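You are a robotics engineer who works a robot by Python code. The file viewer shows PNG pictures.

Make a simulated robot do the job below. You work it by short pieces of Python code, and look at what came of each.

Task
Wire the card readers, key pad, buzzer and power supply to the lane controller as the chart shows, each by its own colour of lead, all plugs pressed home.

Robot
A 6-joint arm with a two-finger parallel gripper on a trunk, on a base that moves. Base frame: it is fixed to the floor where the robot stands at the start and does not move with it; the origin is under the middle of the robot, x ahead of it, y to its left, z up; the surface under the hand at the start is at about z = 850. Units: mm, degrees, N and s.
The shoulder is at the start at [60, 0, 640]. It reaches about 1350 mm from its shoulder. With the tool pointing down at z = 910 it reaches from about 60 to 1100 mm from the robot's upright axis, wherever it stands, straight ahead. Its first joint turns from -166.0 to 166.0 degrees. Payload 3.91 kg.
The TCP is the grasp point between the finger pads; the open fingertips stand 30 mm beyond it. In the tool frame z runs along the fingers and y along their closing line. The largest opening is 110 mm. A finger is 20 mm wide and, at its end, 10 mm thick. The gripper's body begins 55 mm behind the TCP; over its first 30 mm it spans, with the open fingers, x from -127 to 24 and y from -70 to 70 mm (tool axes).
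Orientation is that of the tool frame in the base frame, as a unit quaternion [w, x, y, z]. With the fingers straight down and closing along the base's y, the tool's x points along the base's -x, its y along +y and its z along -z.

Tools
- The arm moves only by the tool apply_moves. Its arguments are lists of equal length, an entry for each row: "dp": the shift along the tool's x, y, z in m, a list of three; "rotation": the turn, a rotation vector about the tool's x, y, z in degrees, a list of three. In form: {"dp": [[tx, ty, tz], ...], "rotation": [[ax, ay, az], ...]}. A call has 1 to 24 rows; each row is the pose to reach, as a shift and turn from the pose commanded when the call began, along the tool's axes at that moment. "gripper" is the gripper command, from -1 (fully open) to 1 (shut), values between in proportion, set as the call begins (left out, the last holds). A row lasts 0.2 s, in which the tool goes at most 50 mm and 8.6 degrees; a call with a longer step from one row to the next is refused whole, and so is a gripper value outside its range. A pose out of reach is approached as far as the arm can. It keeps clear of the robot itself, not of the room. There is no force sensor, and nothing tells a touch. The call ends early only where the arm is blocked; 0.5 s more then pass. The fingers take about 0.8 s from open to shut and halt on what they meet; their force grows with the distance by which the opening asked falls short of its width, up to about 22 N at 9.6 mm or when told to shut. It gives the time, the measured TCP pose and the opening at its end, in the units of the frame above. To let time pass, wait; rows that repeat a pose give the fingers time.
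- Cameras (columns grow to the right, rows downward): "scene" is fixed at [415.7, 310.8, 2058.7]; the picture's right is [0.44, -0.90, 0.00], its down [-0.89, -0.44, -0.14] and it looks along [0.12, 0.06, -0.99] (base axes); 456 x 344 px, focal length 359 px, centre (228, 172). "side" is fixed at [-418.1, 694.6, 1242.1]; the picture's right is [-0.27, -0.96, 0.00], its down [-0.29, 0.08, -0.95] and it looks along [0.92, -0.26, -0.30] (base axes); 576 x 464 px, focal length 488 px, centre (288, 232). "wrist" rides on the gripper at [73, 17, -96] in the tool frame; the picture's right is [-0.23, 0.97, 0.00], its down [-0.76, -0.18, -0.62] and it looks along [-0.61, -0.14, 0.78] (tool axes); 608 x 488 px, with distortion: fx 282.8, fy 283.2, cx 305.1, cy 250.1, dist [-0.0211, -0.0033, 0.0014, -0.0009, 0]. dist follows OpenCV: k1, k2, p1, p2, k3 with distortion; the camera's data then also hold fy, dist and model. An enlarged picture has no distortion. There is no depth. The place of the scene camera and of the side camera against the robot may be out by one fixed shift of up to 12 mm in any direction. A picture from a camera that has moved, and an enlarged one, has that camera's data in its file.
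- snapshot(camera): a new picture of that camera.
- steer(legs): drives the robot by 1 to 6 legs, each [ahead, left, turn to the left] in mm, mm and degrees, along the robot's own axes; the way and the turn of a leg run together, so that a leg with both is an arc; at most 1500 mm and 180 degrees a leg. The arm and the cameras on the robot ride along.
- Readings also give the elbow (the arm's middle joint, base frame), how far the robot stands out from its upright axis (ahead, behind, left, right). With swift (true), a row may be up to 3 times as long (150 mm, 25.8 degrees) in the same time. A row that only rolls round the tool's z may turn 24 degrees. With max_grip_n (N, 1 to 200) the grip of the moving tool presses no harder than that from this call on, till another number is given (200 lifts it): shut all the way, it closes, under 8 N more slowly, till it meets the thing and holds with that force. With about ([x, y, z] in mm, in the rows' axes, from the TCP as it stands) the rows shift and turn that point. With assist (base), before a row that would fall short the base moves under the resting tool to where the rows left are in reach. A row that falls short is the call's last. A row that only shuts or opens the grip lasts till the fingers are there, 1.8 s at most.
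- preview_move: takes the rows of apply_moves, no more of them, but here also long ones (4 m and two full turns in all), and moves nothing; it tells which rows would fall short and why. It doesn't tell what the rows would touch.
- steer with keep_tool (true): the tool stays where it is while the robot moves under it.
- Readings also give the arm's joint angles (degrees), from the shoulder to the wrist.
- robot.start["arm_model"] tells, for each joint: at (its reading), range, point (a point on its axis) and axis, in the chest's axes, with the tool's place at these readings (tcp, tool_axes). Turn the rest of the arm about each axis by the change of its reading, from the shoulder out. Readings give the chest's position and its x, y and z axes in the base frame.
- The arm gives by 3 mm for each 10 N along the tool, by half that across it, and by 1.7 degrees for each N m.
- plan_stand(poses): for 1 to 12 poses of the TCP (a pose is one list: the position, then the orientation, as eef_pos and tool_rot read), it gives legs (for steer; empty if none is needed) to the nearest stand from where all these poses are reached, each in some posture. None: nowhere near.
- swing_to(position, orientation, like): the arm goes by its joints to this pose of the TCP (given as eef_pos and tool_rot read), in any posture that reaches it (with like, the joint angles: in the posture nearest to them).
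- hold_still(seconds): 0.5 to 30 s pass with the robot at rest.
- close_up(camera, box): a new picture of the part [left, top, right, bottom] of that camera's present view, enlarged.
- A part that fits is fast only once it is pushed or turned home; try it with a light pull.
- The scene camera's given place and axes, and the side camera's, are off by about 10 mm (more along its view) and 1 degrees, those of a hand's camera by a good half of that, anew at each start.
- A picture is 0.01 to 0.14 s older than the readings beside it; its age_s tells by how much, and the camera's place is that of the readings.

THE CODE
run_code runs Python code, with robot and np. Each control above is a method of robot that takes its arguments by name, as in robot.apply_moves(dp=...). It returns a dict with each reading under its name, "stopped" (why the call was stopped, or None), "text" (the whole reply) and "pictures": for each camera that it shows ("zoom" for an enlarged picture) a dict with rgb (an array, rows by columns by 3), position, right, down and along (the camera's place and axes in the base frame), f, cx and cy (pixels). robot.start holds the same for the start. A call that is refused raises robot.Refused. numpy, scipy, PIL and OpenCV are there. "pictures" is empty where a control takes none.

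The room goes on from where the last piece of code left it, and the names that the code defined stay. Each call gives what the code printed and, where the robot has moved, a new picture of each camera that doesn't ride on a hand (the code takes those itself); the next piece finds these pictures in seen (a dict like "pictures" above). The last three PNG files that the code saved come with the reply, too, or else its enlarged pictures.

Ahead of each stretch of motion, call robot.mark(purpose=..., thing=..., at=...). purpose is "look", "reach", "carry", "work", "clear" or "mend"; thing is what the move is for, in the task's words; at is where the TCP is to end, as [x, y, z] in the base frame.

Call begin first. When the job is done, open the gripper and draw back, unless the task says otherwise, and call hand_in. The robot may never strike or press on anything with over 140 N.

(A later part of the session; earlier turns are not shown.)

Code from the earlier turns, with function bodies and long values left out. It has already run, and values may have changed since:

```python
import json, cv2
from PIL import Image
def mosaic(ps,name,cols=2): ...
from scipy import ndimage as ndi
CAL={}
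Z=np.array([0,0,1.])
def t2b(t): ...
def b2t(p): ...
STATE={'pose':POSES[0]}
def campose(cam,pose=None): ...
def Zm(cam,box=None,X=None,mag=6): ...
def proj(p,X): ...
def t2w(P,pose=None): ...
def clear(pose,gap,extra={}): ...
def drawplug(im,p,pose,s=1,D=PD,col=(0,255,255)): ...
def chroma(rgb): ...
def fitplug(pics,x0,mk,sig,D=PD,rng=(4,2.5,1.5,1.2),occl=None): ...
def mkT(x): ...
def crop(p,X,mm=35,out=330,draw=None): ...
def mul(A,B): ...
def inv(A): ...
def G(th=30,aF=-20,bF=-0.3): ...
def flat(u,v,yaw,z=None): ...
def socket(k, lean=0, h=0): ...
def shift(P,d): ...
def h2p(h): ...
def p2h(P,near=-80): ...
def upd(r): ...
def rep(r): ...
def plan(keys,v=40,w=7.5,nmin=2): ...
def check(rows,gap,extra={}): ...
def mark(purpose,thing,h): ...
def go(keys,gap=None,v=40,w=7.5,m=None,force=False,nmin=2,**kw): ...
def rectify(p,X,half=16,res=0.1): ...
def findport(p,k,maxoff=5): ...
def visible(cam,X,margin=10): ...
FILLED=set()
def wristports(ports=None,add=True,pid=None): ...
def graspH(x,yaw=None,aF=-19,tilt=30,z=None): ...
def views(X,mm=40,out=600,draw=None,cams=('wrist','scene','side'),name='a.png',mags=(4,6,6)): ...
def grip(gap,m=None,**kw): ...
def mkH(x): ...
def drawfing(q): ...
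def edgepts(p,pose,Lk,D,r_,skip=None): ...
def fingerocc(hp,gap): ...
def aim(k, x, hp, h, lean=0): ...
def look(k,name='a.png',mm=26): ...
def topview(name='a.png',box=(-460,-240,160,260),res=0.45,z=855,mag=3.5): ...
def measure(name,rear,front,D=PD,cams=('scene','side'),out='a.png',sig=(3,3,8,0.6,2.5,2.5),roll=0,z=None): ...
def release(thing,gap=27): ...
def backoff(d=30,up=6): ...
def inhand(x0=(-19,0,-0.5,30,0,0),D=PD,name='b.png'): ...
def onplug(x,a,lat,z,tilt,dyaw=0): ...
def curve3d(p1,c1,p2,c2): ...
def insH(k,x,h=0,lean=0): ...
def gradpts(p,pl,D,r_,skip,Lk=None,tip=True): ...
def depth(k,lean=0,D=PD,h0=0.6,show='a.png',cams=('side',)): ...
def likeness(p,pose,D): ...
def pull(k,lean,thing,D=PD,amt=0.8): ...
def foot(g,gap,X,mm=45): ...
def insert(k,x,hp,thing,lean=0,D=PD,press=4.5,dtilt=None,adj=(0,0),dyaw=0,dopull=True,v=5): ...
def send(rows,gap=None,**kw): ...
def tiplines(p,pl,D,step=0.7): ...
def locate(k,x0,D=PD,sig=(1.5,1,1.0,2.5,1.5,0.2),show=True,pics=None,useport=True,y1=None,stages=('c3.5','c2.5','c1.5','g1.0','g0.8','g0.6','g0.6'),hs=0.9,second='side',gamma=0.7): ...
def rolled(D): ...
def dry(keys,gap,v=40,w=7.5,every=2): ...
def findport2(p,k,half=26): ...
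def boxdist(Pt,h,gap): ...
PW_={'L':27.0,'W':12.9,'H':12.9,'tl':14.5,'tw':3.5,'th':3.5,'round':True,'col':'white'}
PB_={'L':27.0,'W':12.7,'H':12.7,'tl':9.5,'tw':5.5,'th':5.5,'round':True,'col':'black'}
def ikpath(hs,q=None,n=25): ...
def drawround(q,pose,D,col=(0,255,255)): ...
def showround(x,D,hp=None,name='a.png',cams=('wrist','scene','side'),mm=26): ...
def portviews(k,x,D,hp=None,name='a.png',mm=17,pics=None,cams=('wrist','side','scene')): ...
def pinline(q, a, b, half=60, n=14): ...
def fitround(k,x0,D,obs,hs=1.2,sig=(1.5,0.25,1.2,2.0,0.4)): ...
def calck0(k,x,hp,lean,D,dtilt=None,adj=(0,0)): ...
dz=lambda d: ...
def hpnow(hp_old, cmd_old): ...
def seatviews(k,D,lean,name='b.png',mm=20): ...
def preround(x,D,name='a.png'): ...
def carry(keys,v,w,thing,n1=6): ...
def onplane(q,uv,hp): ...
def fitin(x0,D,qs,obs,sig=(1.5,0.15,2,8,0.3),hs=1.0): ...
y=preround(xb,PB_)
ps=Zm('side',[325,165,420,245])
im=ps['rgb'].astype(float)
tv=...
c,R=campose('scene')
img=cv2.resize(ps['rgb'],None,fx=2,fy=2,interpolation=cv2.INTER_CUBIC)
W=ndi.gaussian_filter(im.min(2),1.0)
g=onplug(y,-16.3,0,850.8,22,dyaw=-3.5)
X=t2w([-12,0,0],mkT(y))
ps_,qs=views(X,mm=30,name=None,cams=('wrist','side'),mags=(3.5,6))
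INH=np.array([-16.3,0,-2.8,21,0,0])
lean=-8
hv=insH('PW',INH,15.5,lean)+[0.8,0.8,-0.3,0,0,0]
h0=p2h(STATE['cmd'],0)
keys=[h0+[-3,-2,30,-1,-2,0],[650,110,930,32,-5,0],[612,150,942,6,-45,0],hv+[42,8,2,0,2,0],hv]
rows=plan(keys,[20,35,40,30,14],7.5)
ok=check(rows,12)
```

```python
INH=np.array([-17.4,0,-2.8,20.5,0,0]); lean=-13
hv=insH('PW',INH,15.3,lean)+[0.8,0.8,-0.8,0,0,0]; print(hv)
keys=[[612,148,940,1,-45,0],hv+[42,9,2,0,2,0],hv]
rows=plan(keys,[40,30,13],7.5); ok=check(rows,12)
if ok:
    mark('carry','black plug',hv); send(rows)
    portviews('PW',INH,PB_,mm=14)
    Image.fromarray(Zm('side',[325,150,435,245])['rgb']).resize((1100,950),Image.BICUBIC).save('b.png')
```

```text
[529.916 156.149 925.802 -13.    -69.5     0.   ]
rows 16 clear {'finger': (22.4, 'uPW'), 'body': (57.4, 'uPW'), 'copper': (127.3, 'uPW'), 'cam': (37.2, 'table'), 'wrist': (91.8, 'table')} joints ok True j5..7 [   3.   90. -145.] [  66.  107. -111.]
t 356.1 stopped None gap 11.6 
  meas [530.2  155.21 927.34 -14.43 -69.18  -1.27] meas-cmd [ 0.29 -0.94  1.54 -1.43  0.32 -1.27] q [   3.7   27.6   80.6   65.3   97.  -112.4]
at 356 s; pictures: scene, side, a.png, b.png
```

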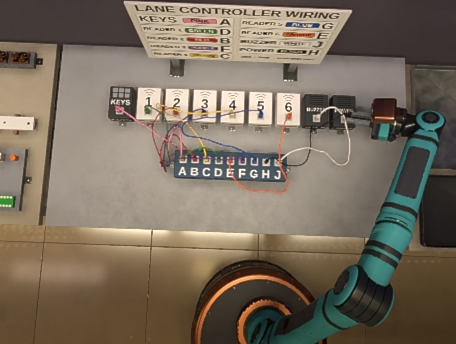

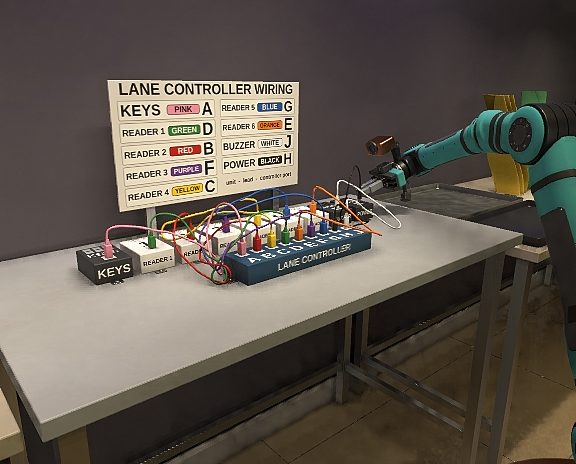

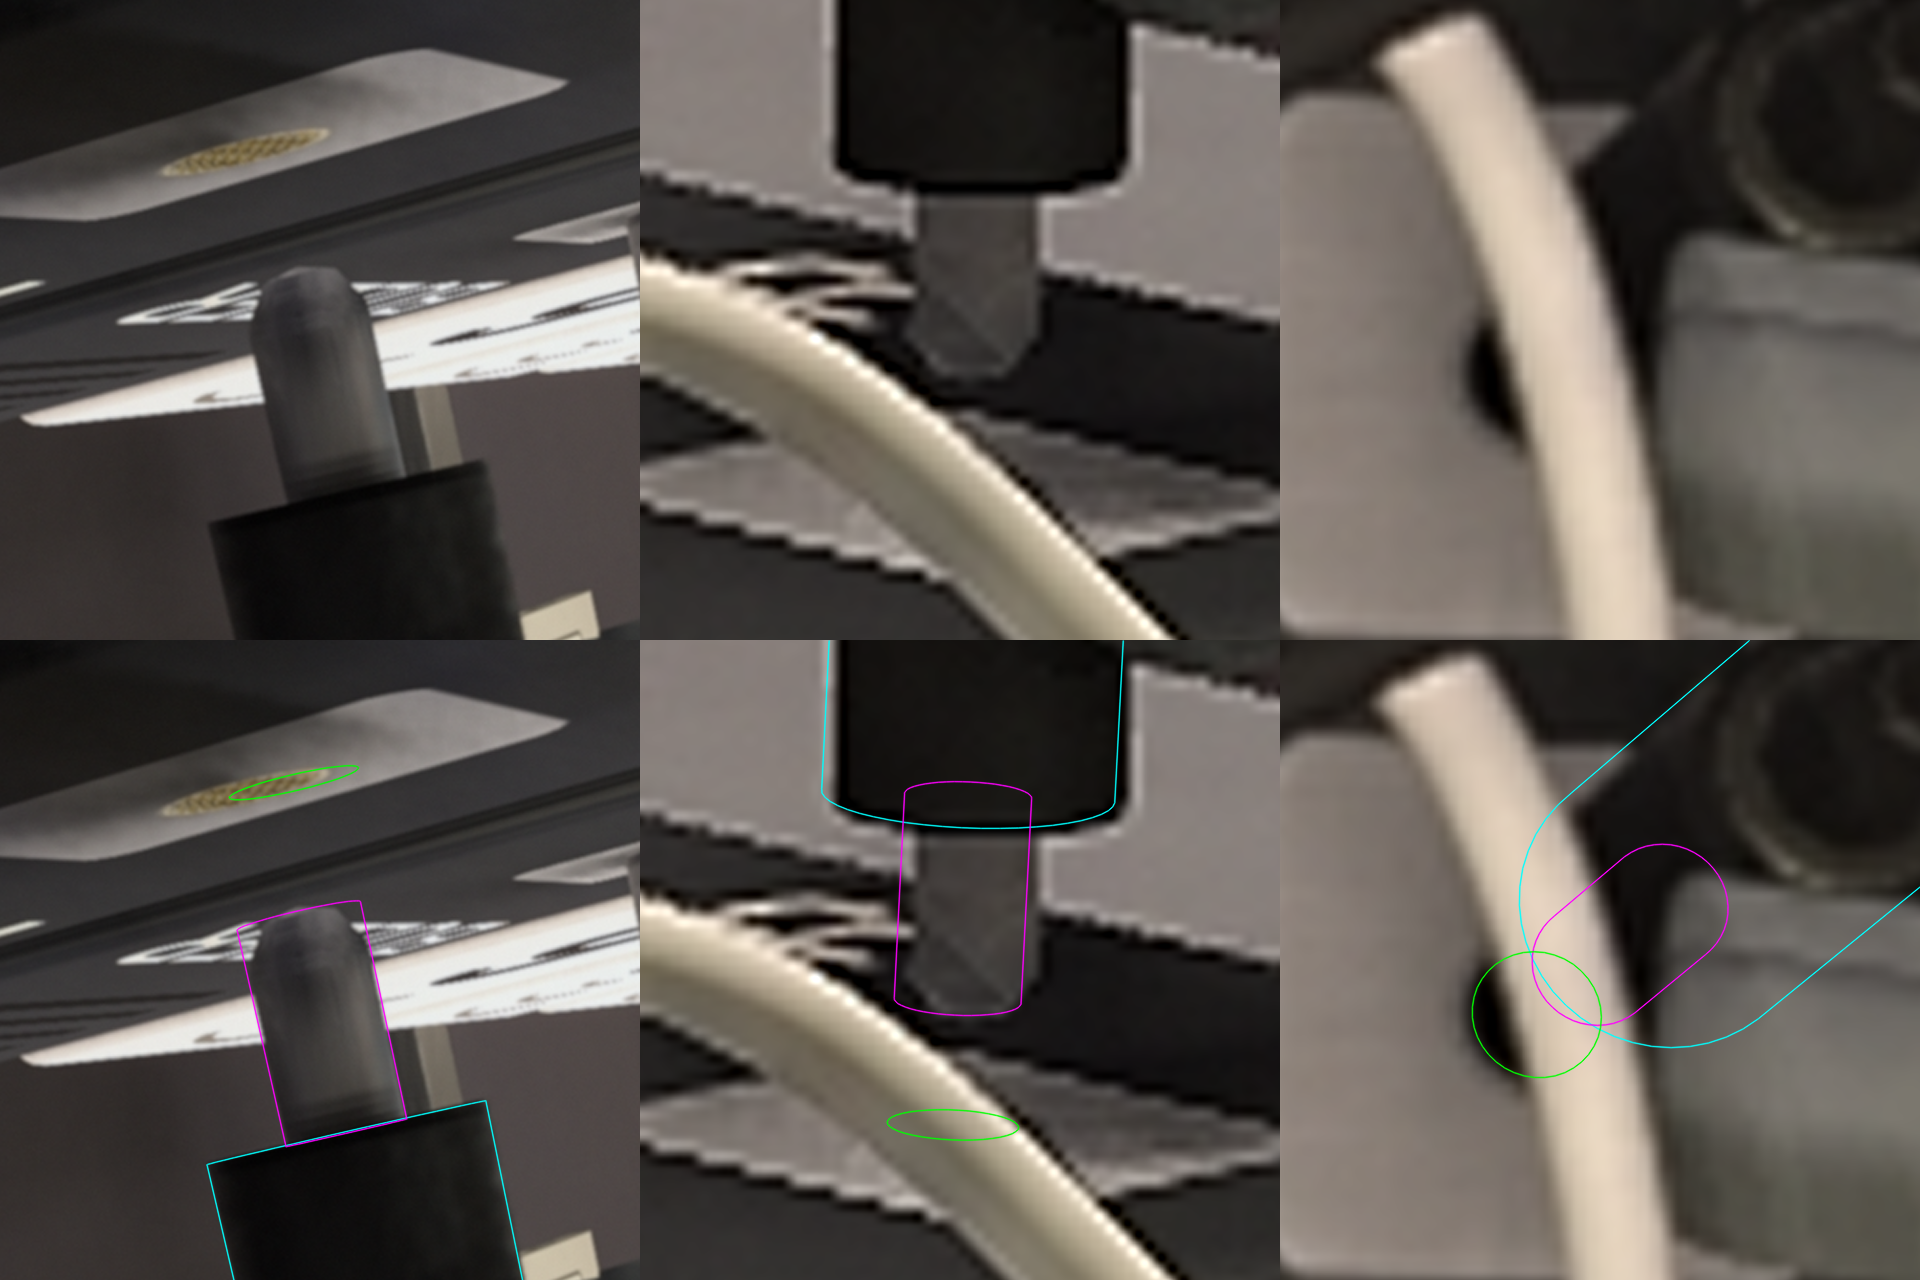

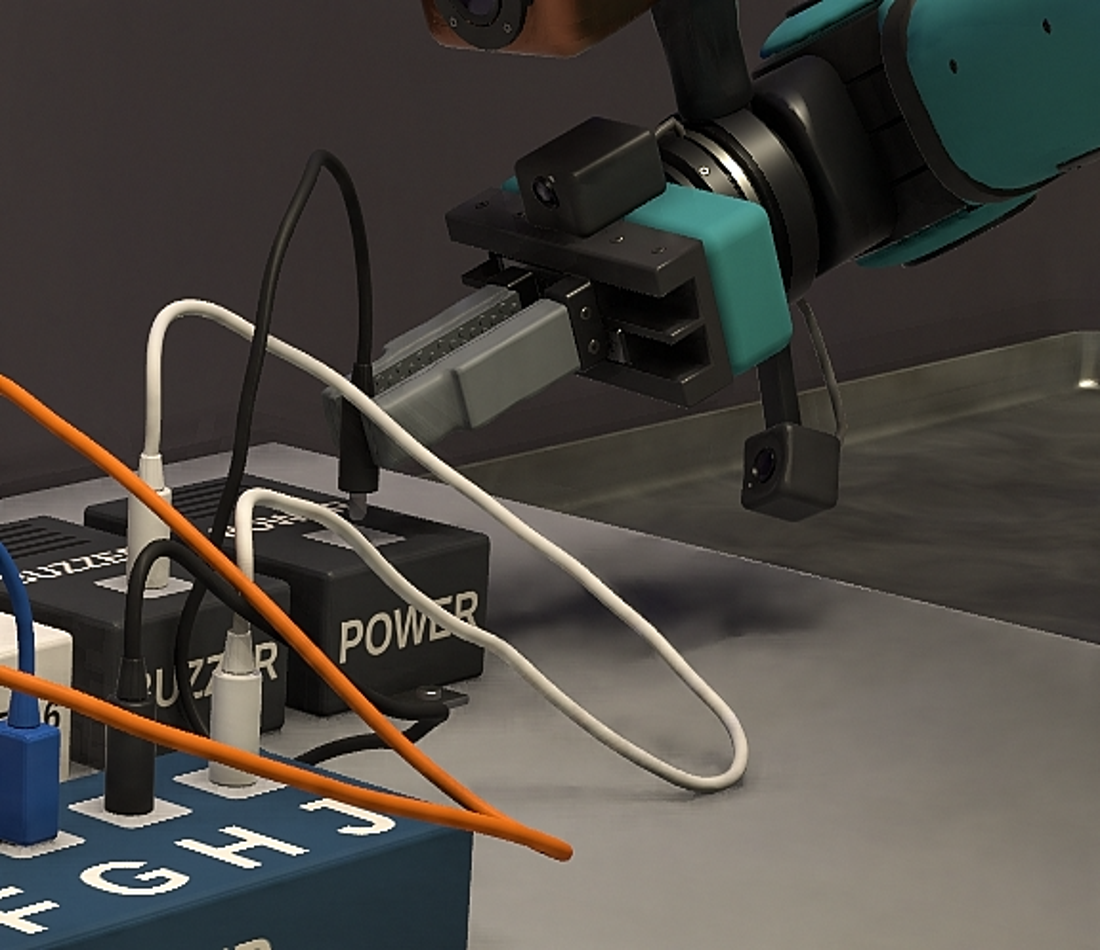

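```python
qs=STATE['rq']
lw=pinline(qs[0],(314,335),(342,465),60,n=6); print(np.round(lw,1))
ls=pinline(qs[1],(337,210),(335,320),64,n=5); print(np.round(ls,1))
lb=pinline(qs[1],(344,50),(342,150),147,n=4); print(np.round(lb,1))
obs=[{'sock':(246,152),'tip':(302,272),'base':(348,491),'line':list(lw[[0,1,2,5]])},
     {'sock':(314,486),'tip':(333,368),'base':(342,165),'line':list(ls[:3])+list(lb)}]
INH2,hp=fitround('PW',INH,PB_,obs)
k0=calck0('PW',INH2,hp,lean,PB_,adj=STATE['adj']); print(p2h(STATE['cmd']))
```

```text
[[311.8 335.5 123. ]
 [317.4 361.5 121.8]
 [323.1 387.4 121.2]
 [329.2 413.4 122.9]
 [334.9 439.3 122.9]
 [341.  465.2 122.3]]
[[336.3 210.  123.9]
 [330.2 237.4 136.9]
 [336.4 265.  134.9]
 [337.2 292.5 127.8]
 [334.2 320.  129.9]]
[[342.2  50.  294.8]
 [342.1  83.3 294.9]
 [341.9 116.7 294.6]
 [341.6 150.  295.5]]
inhand [-17.44   0.    -2.27  19.66  -0.07   0.  ] true-cmd [-0.99 -1.84  0.04 -0.15  0.01 -0.18] socket shift [ 0.03 -0.04] res [ 0.1 -0.3 -1.1 -0.5 -0.3 -0.2  0.3  0.3  0.3  0.  -0.2 -0.7  0.4  0.5  0.7  0.2 -0.5 -2.1  0.3 -0.5 -0.1  0.2  0.6]
tip-socket [-0.37 -1.03  5.34] axis lean uv deg [ 0.8  -0.32]
k0 [530.67 157.09 911.3  -13.   -70.36   0.  ] dtilt -0.86
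[529.916 156.149 925.802 -13.    -69.5     0.   ]
at 356 s; pictures: a.png
```

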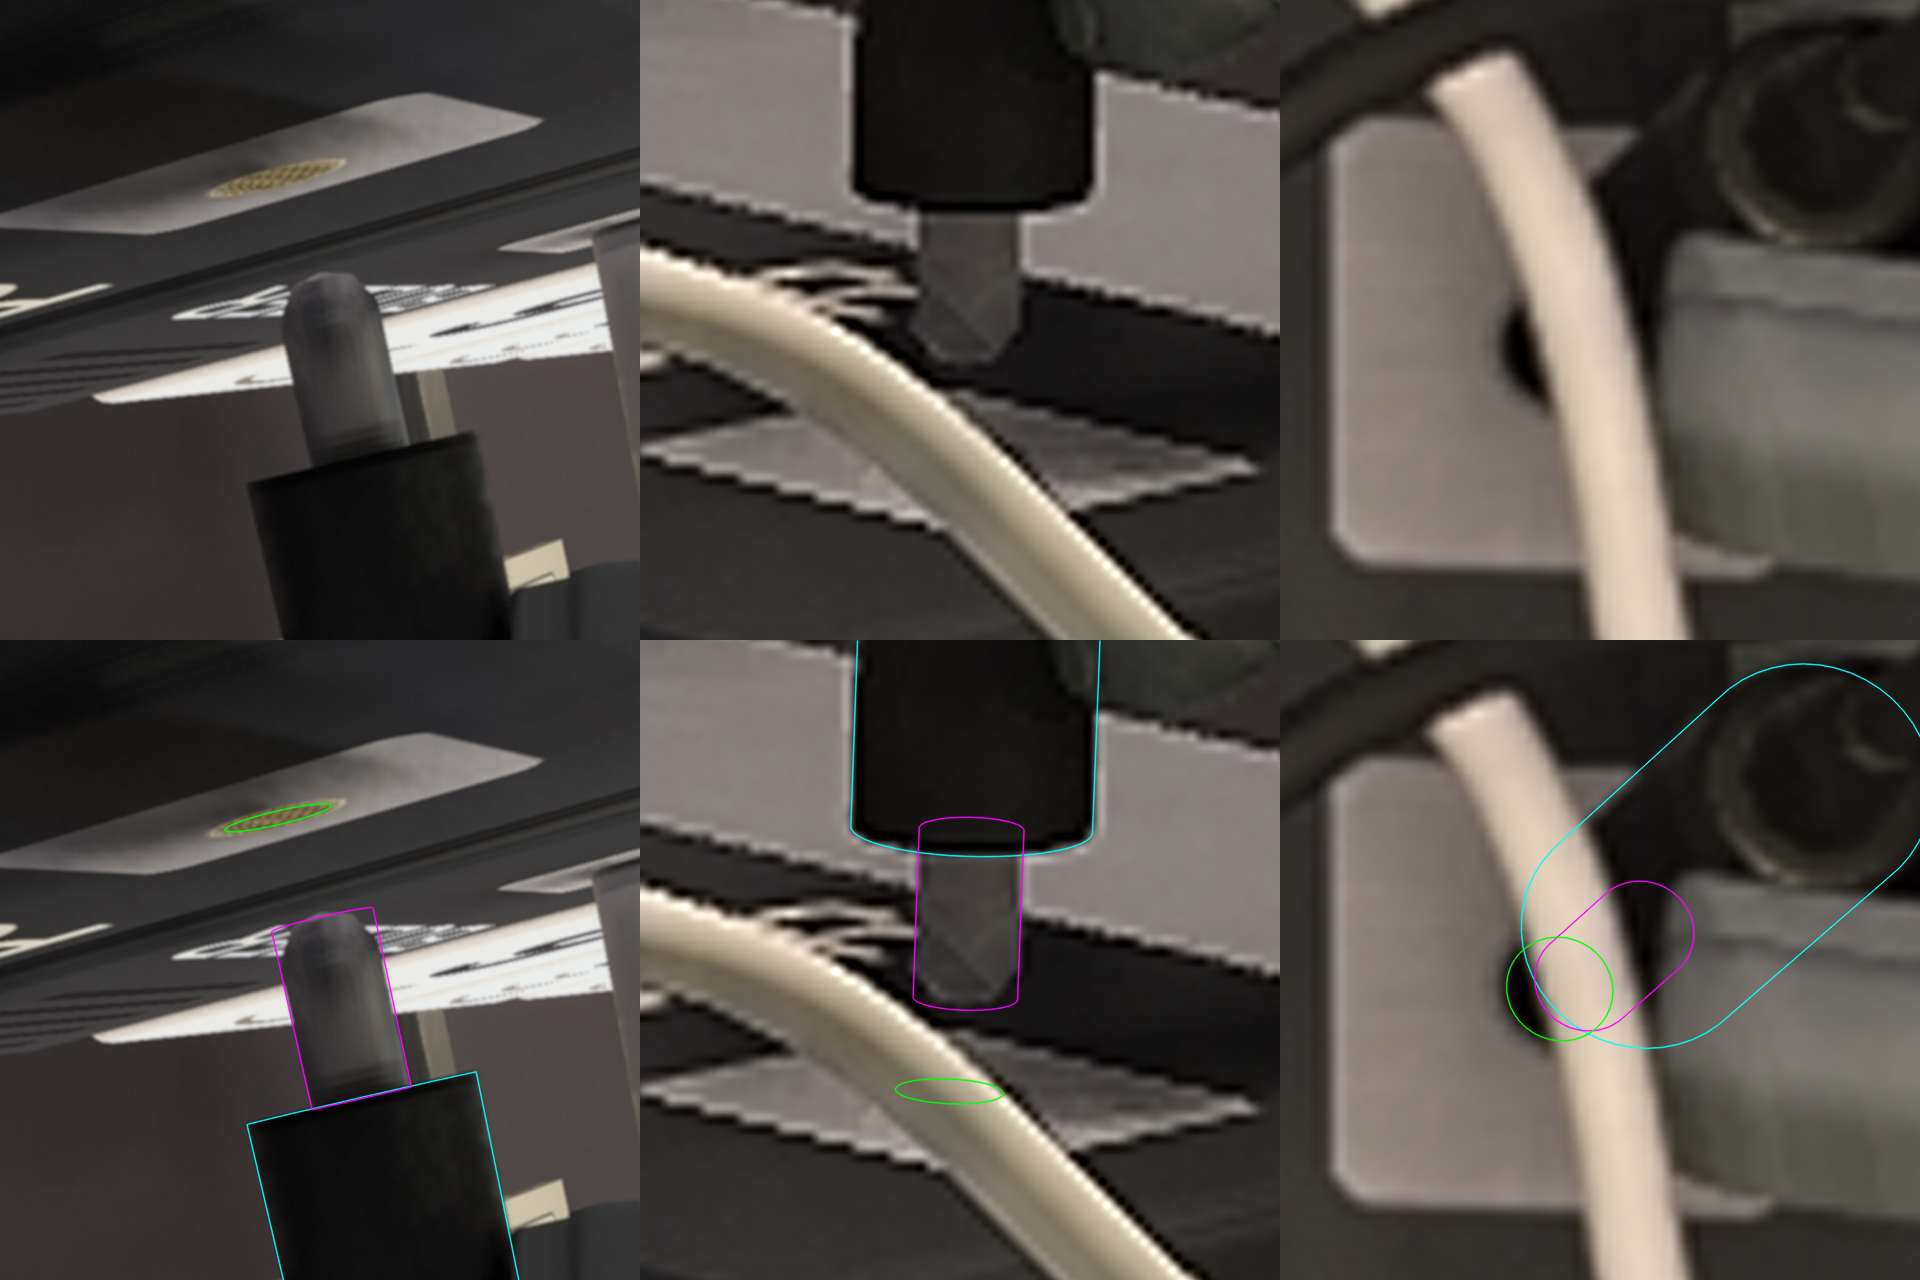

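```python
print(clear(h2p(dz(-5)),12))
go([dz(10.3),dz(3),dz(-5)],v=[2.5,4,3],m=('work','black plug'),force=True)
seatviews('PW',PB_,lean)
```

```text
{'finger': (2.9, 'uPW'), 'body': (46.4, 'uPW'), 'copper': (121.6, 'uPW'), 'cam': (15.2, 'table'), 'wrist': (68.8, 'table')}
rows 8 clear {'finger': (2.9, 'uPW'), 'body': (46.4, 'uPW'), 'copper': (121.6, 'uPW'), 'cam': (15.2, 'table'), 'wrist': (68.8, 'table')} joints ok True j5..7 [  66.   97. -115.] [  66.   98. -113.]
t 357.8 stopped None gap 11.6 
  meas [530.81 156.81 912.12 -13.61 -70.57  -0.78] meas-cmd [ 0.14 -0.27  5.82 -0.61 -0.21 -0.78] q [   3.9   28.5   81.4   66.2   97.2 -114.2]
at 358 s; pictures: scene, side, b.png
```

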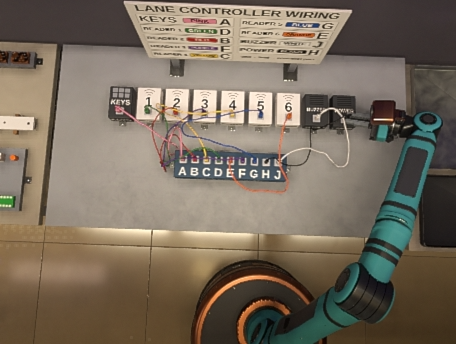

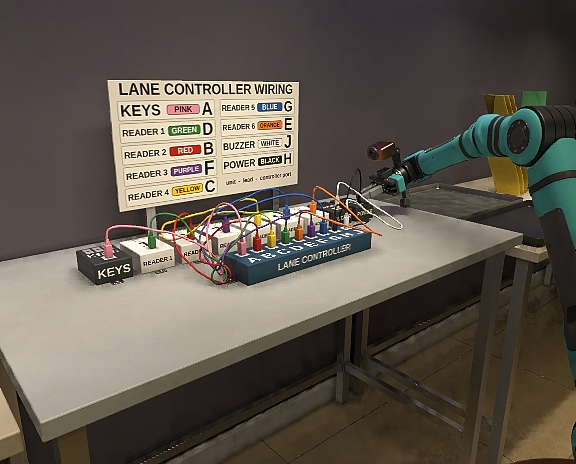

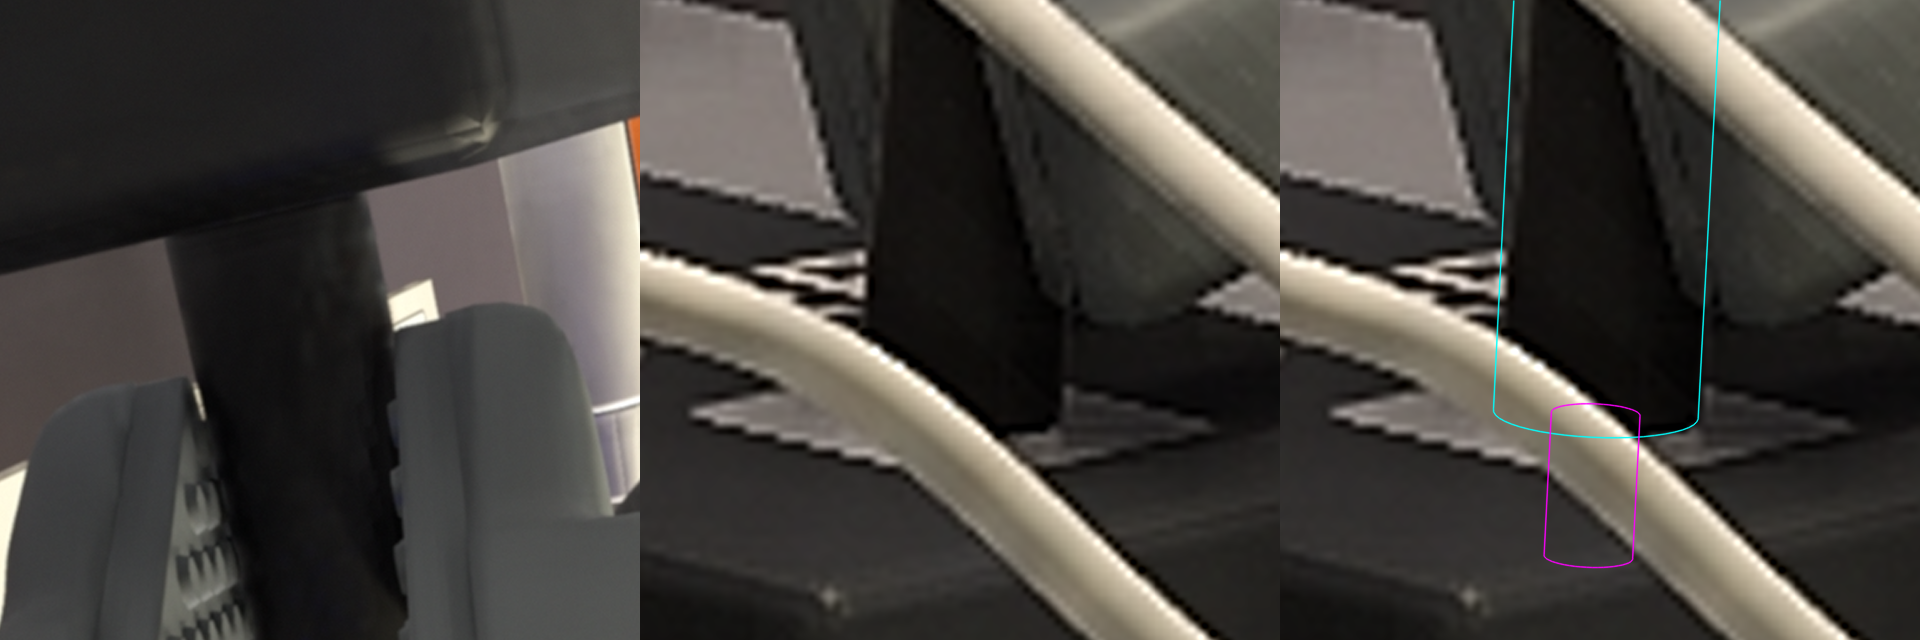

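```python
go([dz(1.6)],v=3,m=('work','black plug'),force=True)
seatviews('PW',PB_,lean)
```

```text
rows 4 clear {'finger': (4.1, 'uPW'), 'body': (46.9, 'uPW'), 'copper': (122.8, 'uPW'), 'cam': (16.4, 'table'), 'wrist': (70.0, 'table')} joints ok True j5..7 [  66.   97. -115.] [  66.   97. -114.]
t 359.0 stopped None gap 11.6 
  meas [530.53 156.88 912.14 -14.02 -70.    -1.32] meas-cmd [-0.14 -0.21 -0.76 -1.02  0.36 -1.32] q [   3.8   28.3   81.4   65.7   96.9 -113.9]
at 359 s; pictures: scene, side, b.png
```

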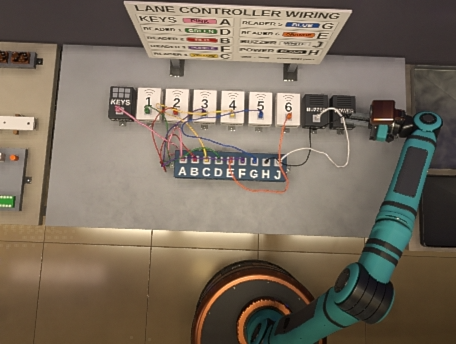

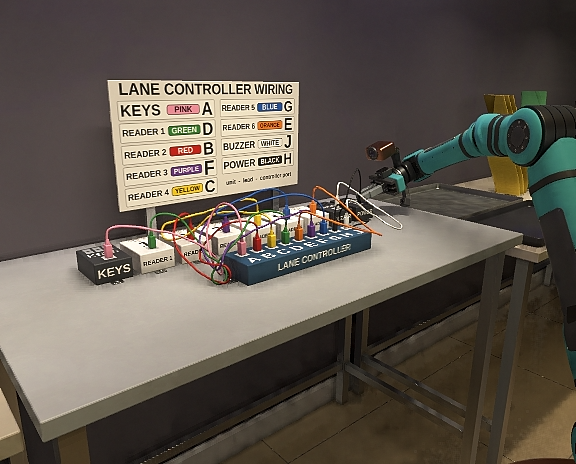

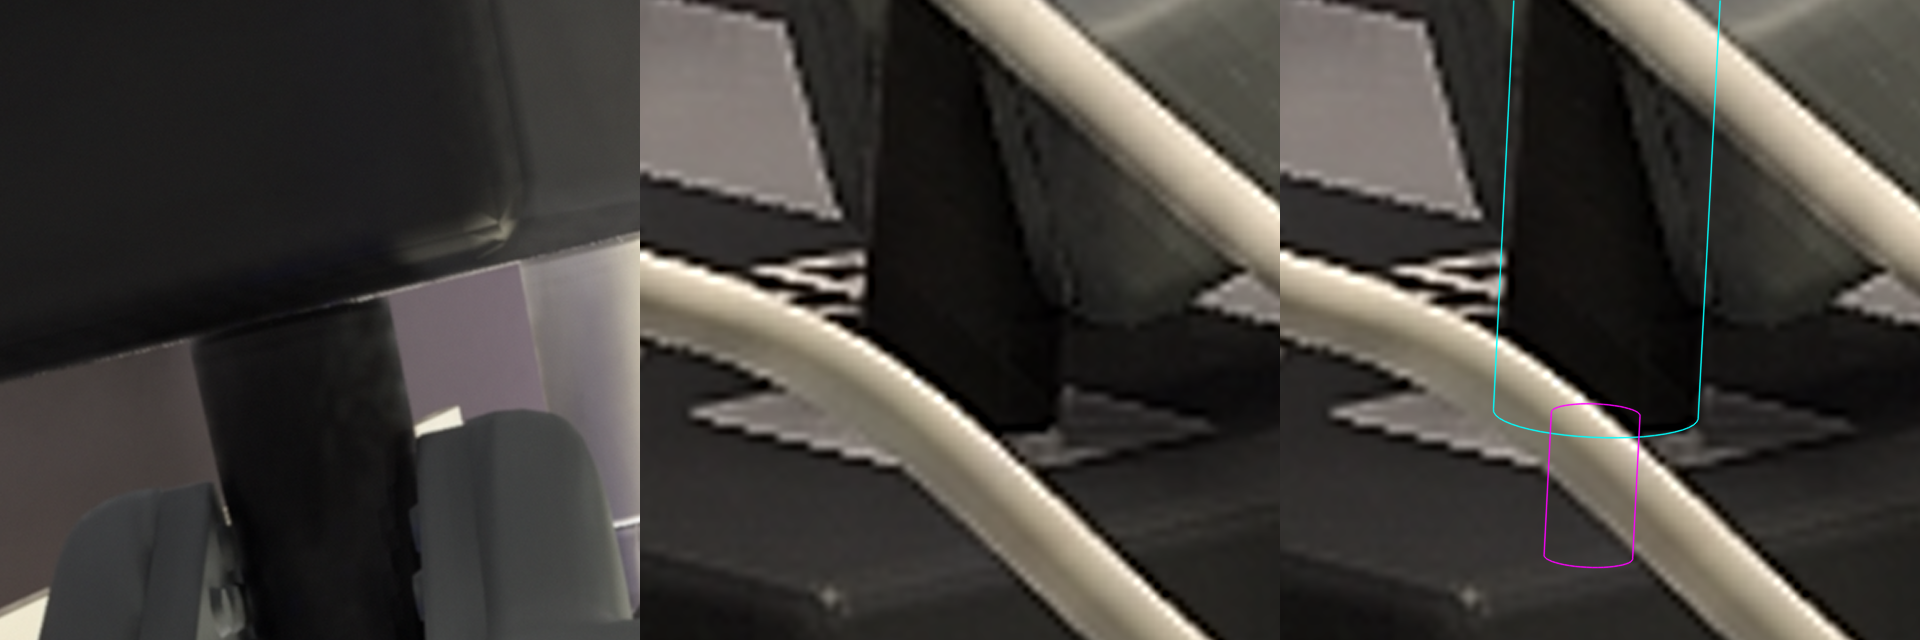

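```python
FILLED.add('PW')
release('black plug',24)
keys=[backoff(32,6),[600,125,975,-22,-58,0],[630,75,1030,-35,-40,0]]
rows=plan(keys,[22,40,42],8); ok=check(rows[:3],24) and check(rows[3:],110)
print([np.round(p2h(r,0)).tolist() for r in rows])
if ok:
    mark('clear','black plug',keys[-1]); send(rows[:3]); send(rows[3:],110)
topview('a.png',[-290,-130,620,270],0.5,z=894)
```

```text
t 359.7 stopped None gap 23.4 
  meas [529.23 156.3  914.1  -13.42 -69.92  -0.31] meas-cmd [-1.44 -0.79  1.2  -0.42  0.43 -0.31] q [   3.8   28.1   81.6   65.9   96.5 -114. ]
rows 3 clear {'finger': (13.6, 'uPW'), 'body': (60.4, 'uPW'), 'copper': (132.9, 'uPW'), 'cam': (25.9, 'table'), 'wrist': (79.9, 'table')} joints ok True j5..7 [  63.   98. -114.] [  66.   99. -111.]
rows 5 clear {'finger': (79.5, 'uPW'), 'body': (138.8, 'table'), 'copper': (193.2, 'uPW'), 'cam': (105.1, 'table'), 'wrist': (164.2, 'table')} joints ok True j5..7 [  40.   86. -107.] [ 59.  94. -91.]
[[541.0, 156.0, 917.0, -13.0, -70.0, -0.0], [557.0, 151.0, 928.0, -13.0, -70.0, -0.0], [579.0, 141.0, 948.0, -16.0, -66.0, -0.0], [594.0, 130.0, 967.0, -20.0, -61.0, 0.0], [607.0, 117.0, 986.0, -24.0, -55.0, -0.0], [619.0, 101.0, 1005.0, -29.0, -49.0, 0.0], [628.0, 83.0, 1023.0, -33.0, -43.0, 0.0], [630.0, 75.0, 1030.0, -35.0, -40.0, -0.0]]
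t 361.0 stopped None gap 23.4 
  meas [579.87 138.23 949.14 -16.63 -66.3   -0.71] meas-cmd [ 0.77 -2.85  1.   -0.8   0.17 -0.71] q [   7.1   26.9   78.2   62.7   97.7 -110.3]
t 362.5 stopped None gap 110.0 
  meas [ 627.76   74.5  1031.95  -34.9   -39.79    0.16] meas-cmd [-2.24 -0.5   1.95  0.1   0.21  0.16] q [  8.6  15.5  77.5  39.9  86.1 -90.6]
at 363 s; pictures: scene, side, a.png
```

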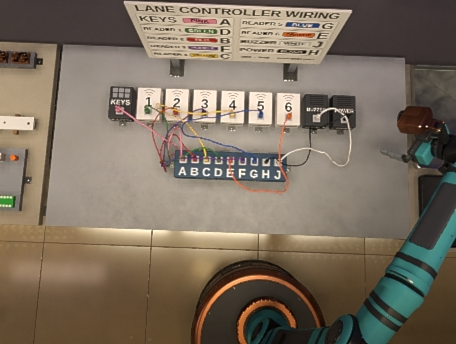

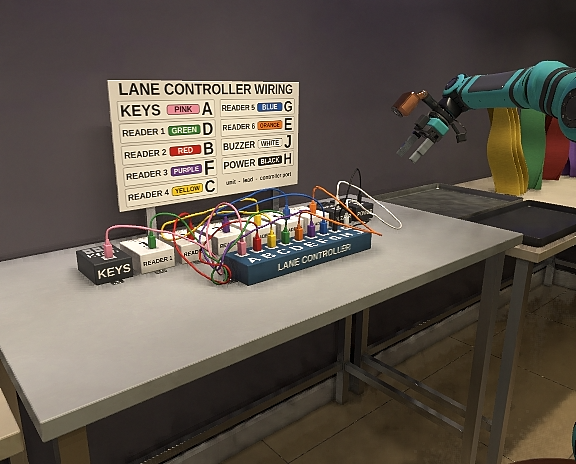

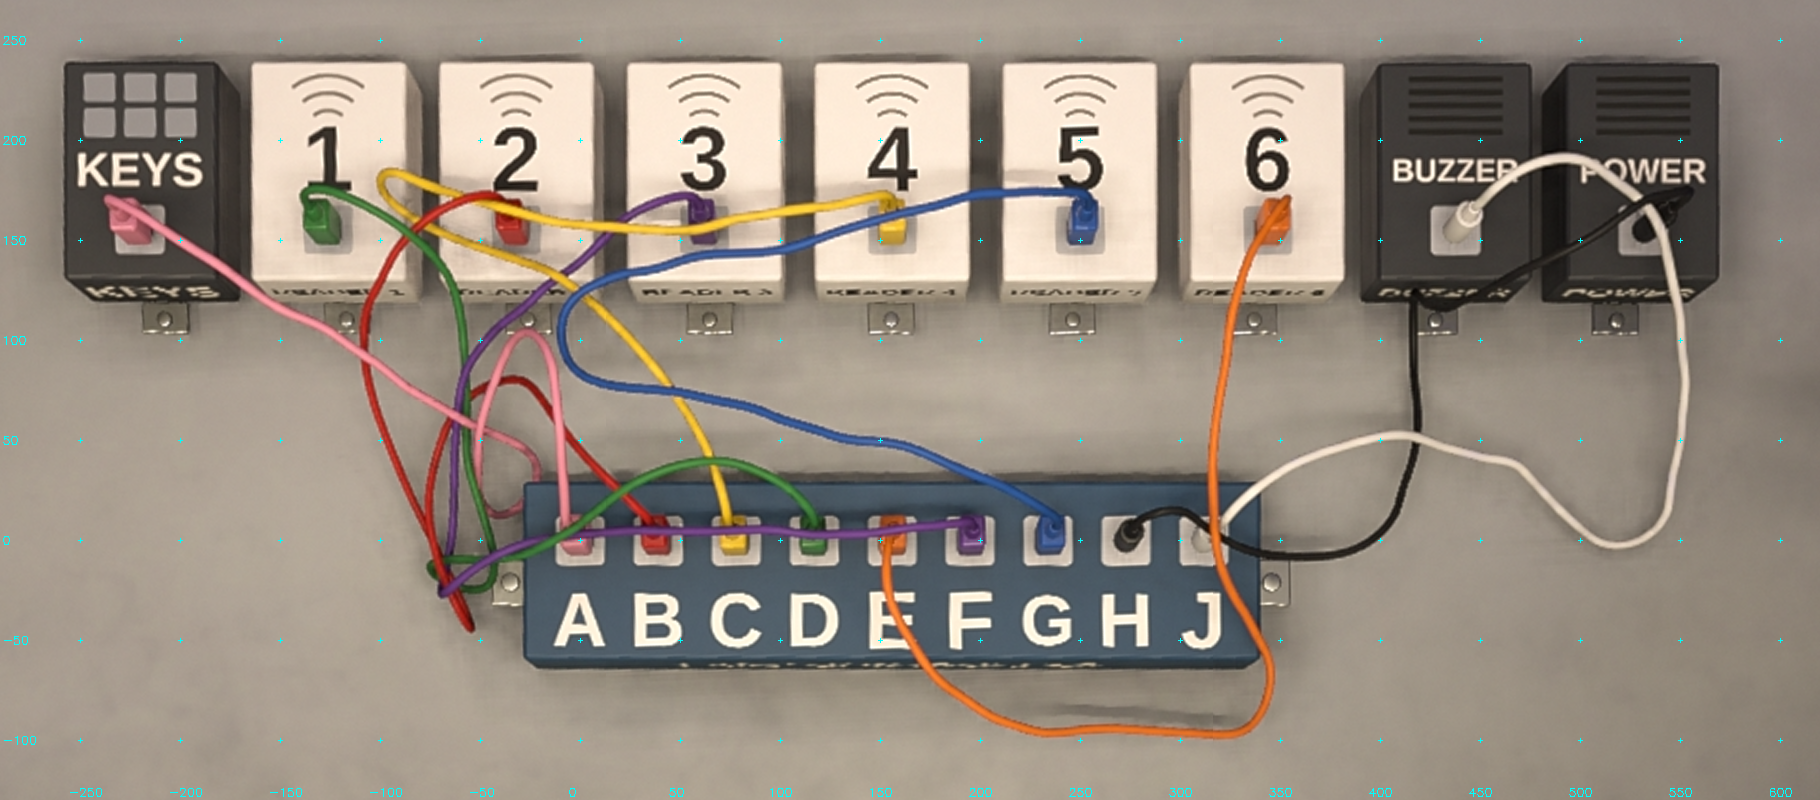

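```python
STATE['pose']=STATE['cmd']
def allv(ks,cam,name,mm=24):
    qs=[]
    for k in ks:
        X=CAL['P'][k]+12*Z; q=crop(Zm(cam,X=X),X,mm,380); cv2.putText(q['rgb'],k,(6,24),0,0.8,(0,255,255),2); qs.append(q)
    mosaic(qs,name,5)
allv(list('ABCDEFGHJ'),'side','a.png'); allv(['K','1','2','3','4','5','6','BZ','PW'],'side','b.png')
Image.fromarray(Zm('side',[100,70,310,220])['rgb']).resize((1152,928),Image.BICUBIC).save('c.png')
```

```text
at 363 s; pictures: a.png, b.png, c.png
```

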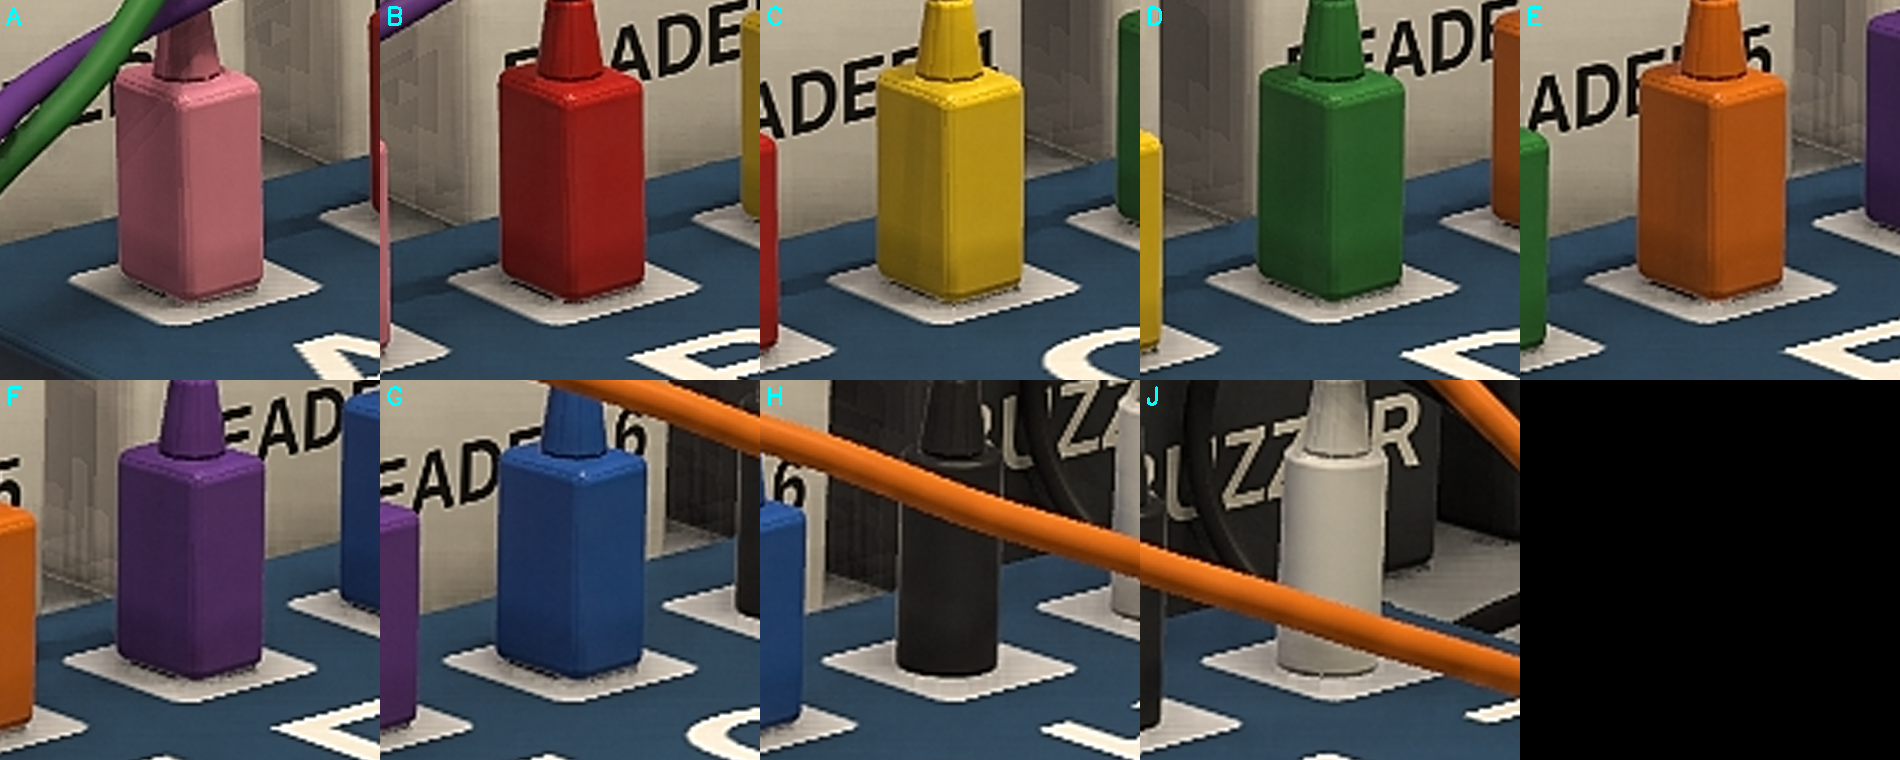

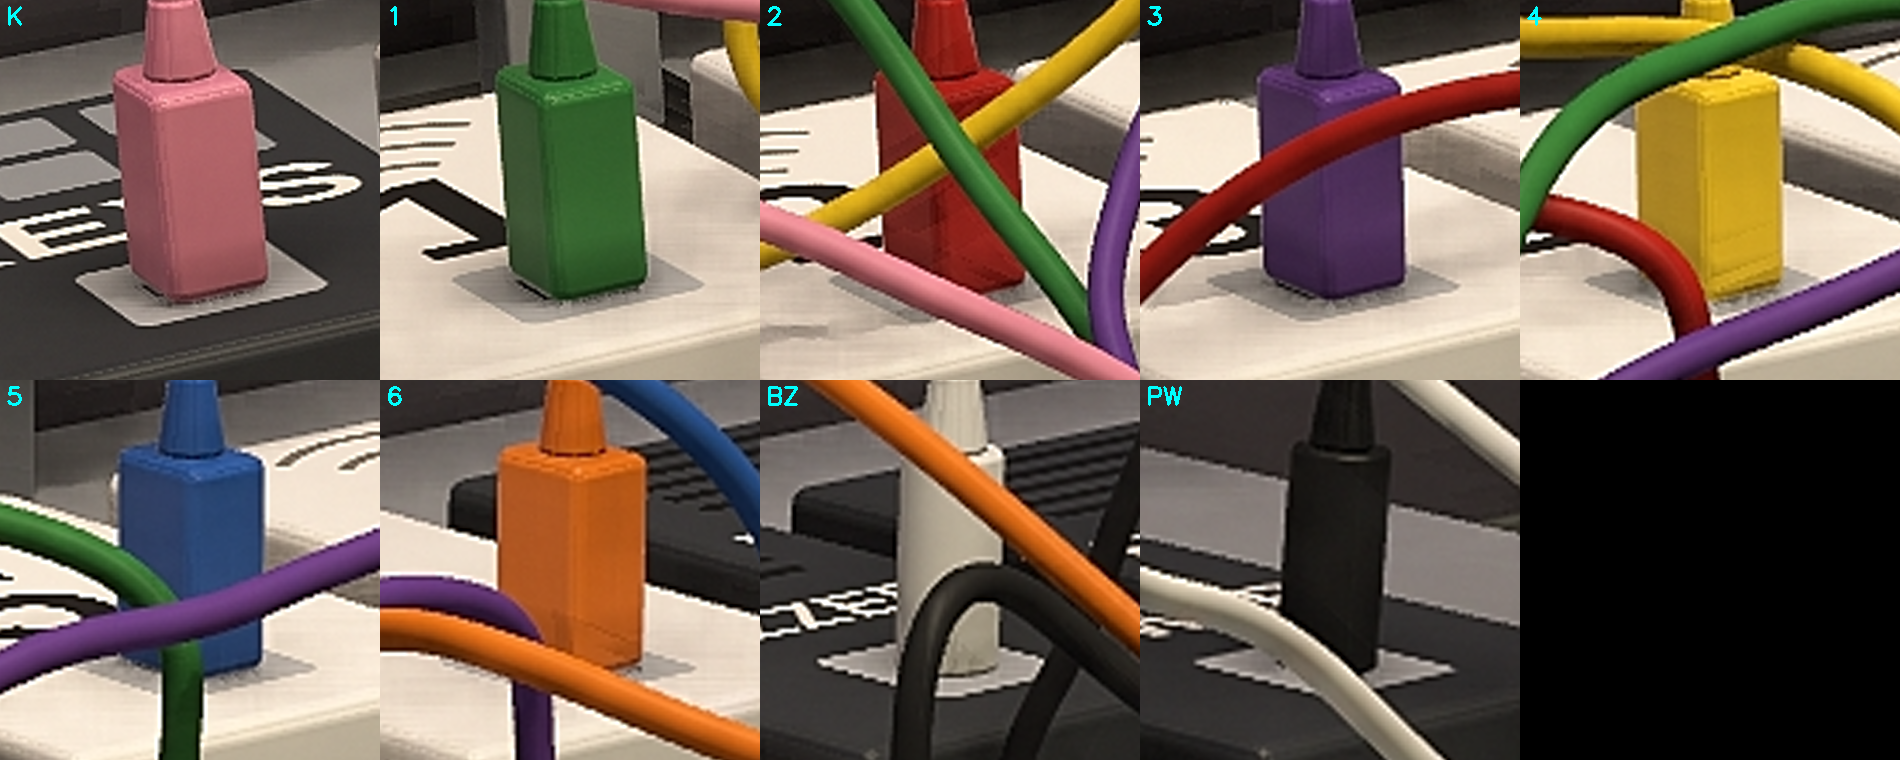

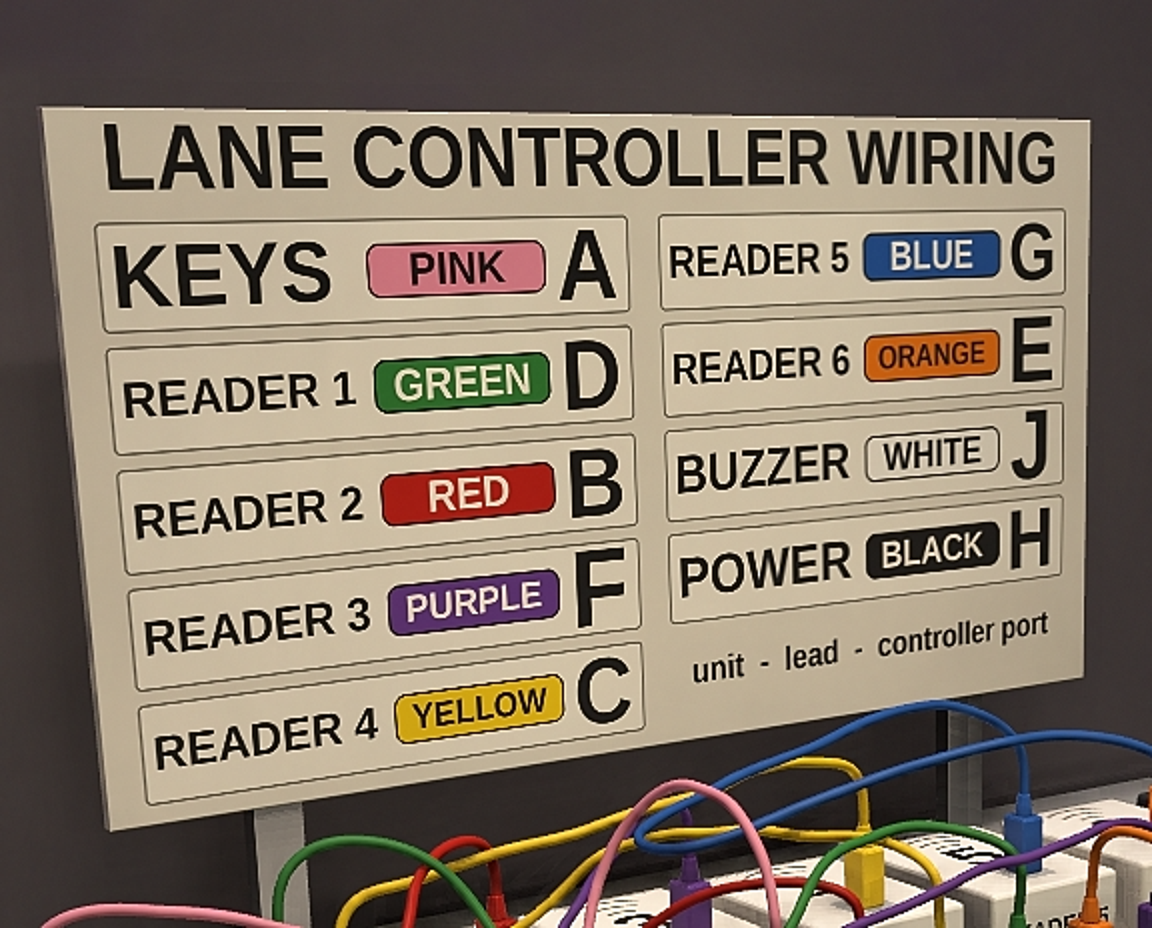

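```python
def allo(ks,name):
    qs=[]
    for k in ks:
        X=CAL['P'][k]+13*Z; q=crop(Zm('side',X=X),X,18,600)
        if k in ('H','PW'): drawround(q,socket(k,0,0),PB_)
        elif k in ('J','BZ'): drawround(q,socket(k,0,0),PW_)
        else: drawplug(q['rgb'],q,socket(k,0,0))
        q['rgb']=np.ascontiguousarray(q['rgb'][:,110:490]); cv2.putText(q['rgb'],k,(6,24),0,0.8,(0,255,255),2); qs.append(q['rgb'])
    qs.append(np.zeros_like(qs[0])); Image.fromarray(np.vstack([np.hstack(qs[:5]),np.hstack(qs[5:])])).save(name)
allo(list('ABCDEFGHJ'),'a.png'); allo(['K','1','2','3','4','5','6','BZ','PW'],'b.png')
s0=robot.start['pictures']; f=lambda a:cv2.resize(a,(760,590),interpolation=cv2.INTER_CUBIC)
Image.fromarray(np.vstack([np.hstack([f(s0[c]['rgb']),f(robot.snapshot(camera=c)['pictures'][c]['rgb'])]) for c in ('scene','side')])).save('c.png')
```

```text
at 363 s; pictures: a.png, b.png, c.png
```

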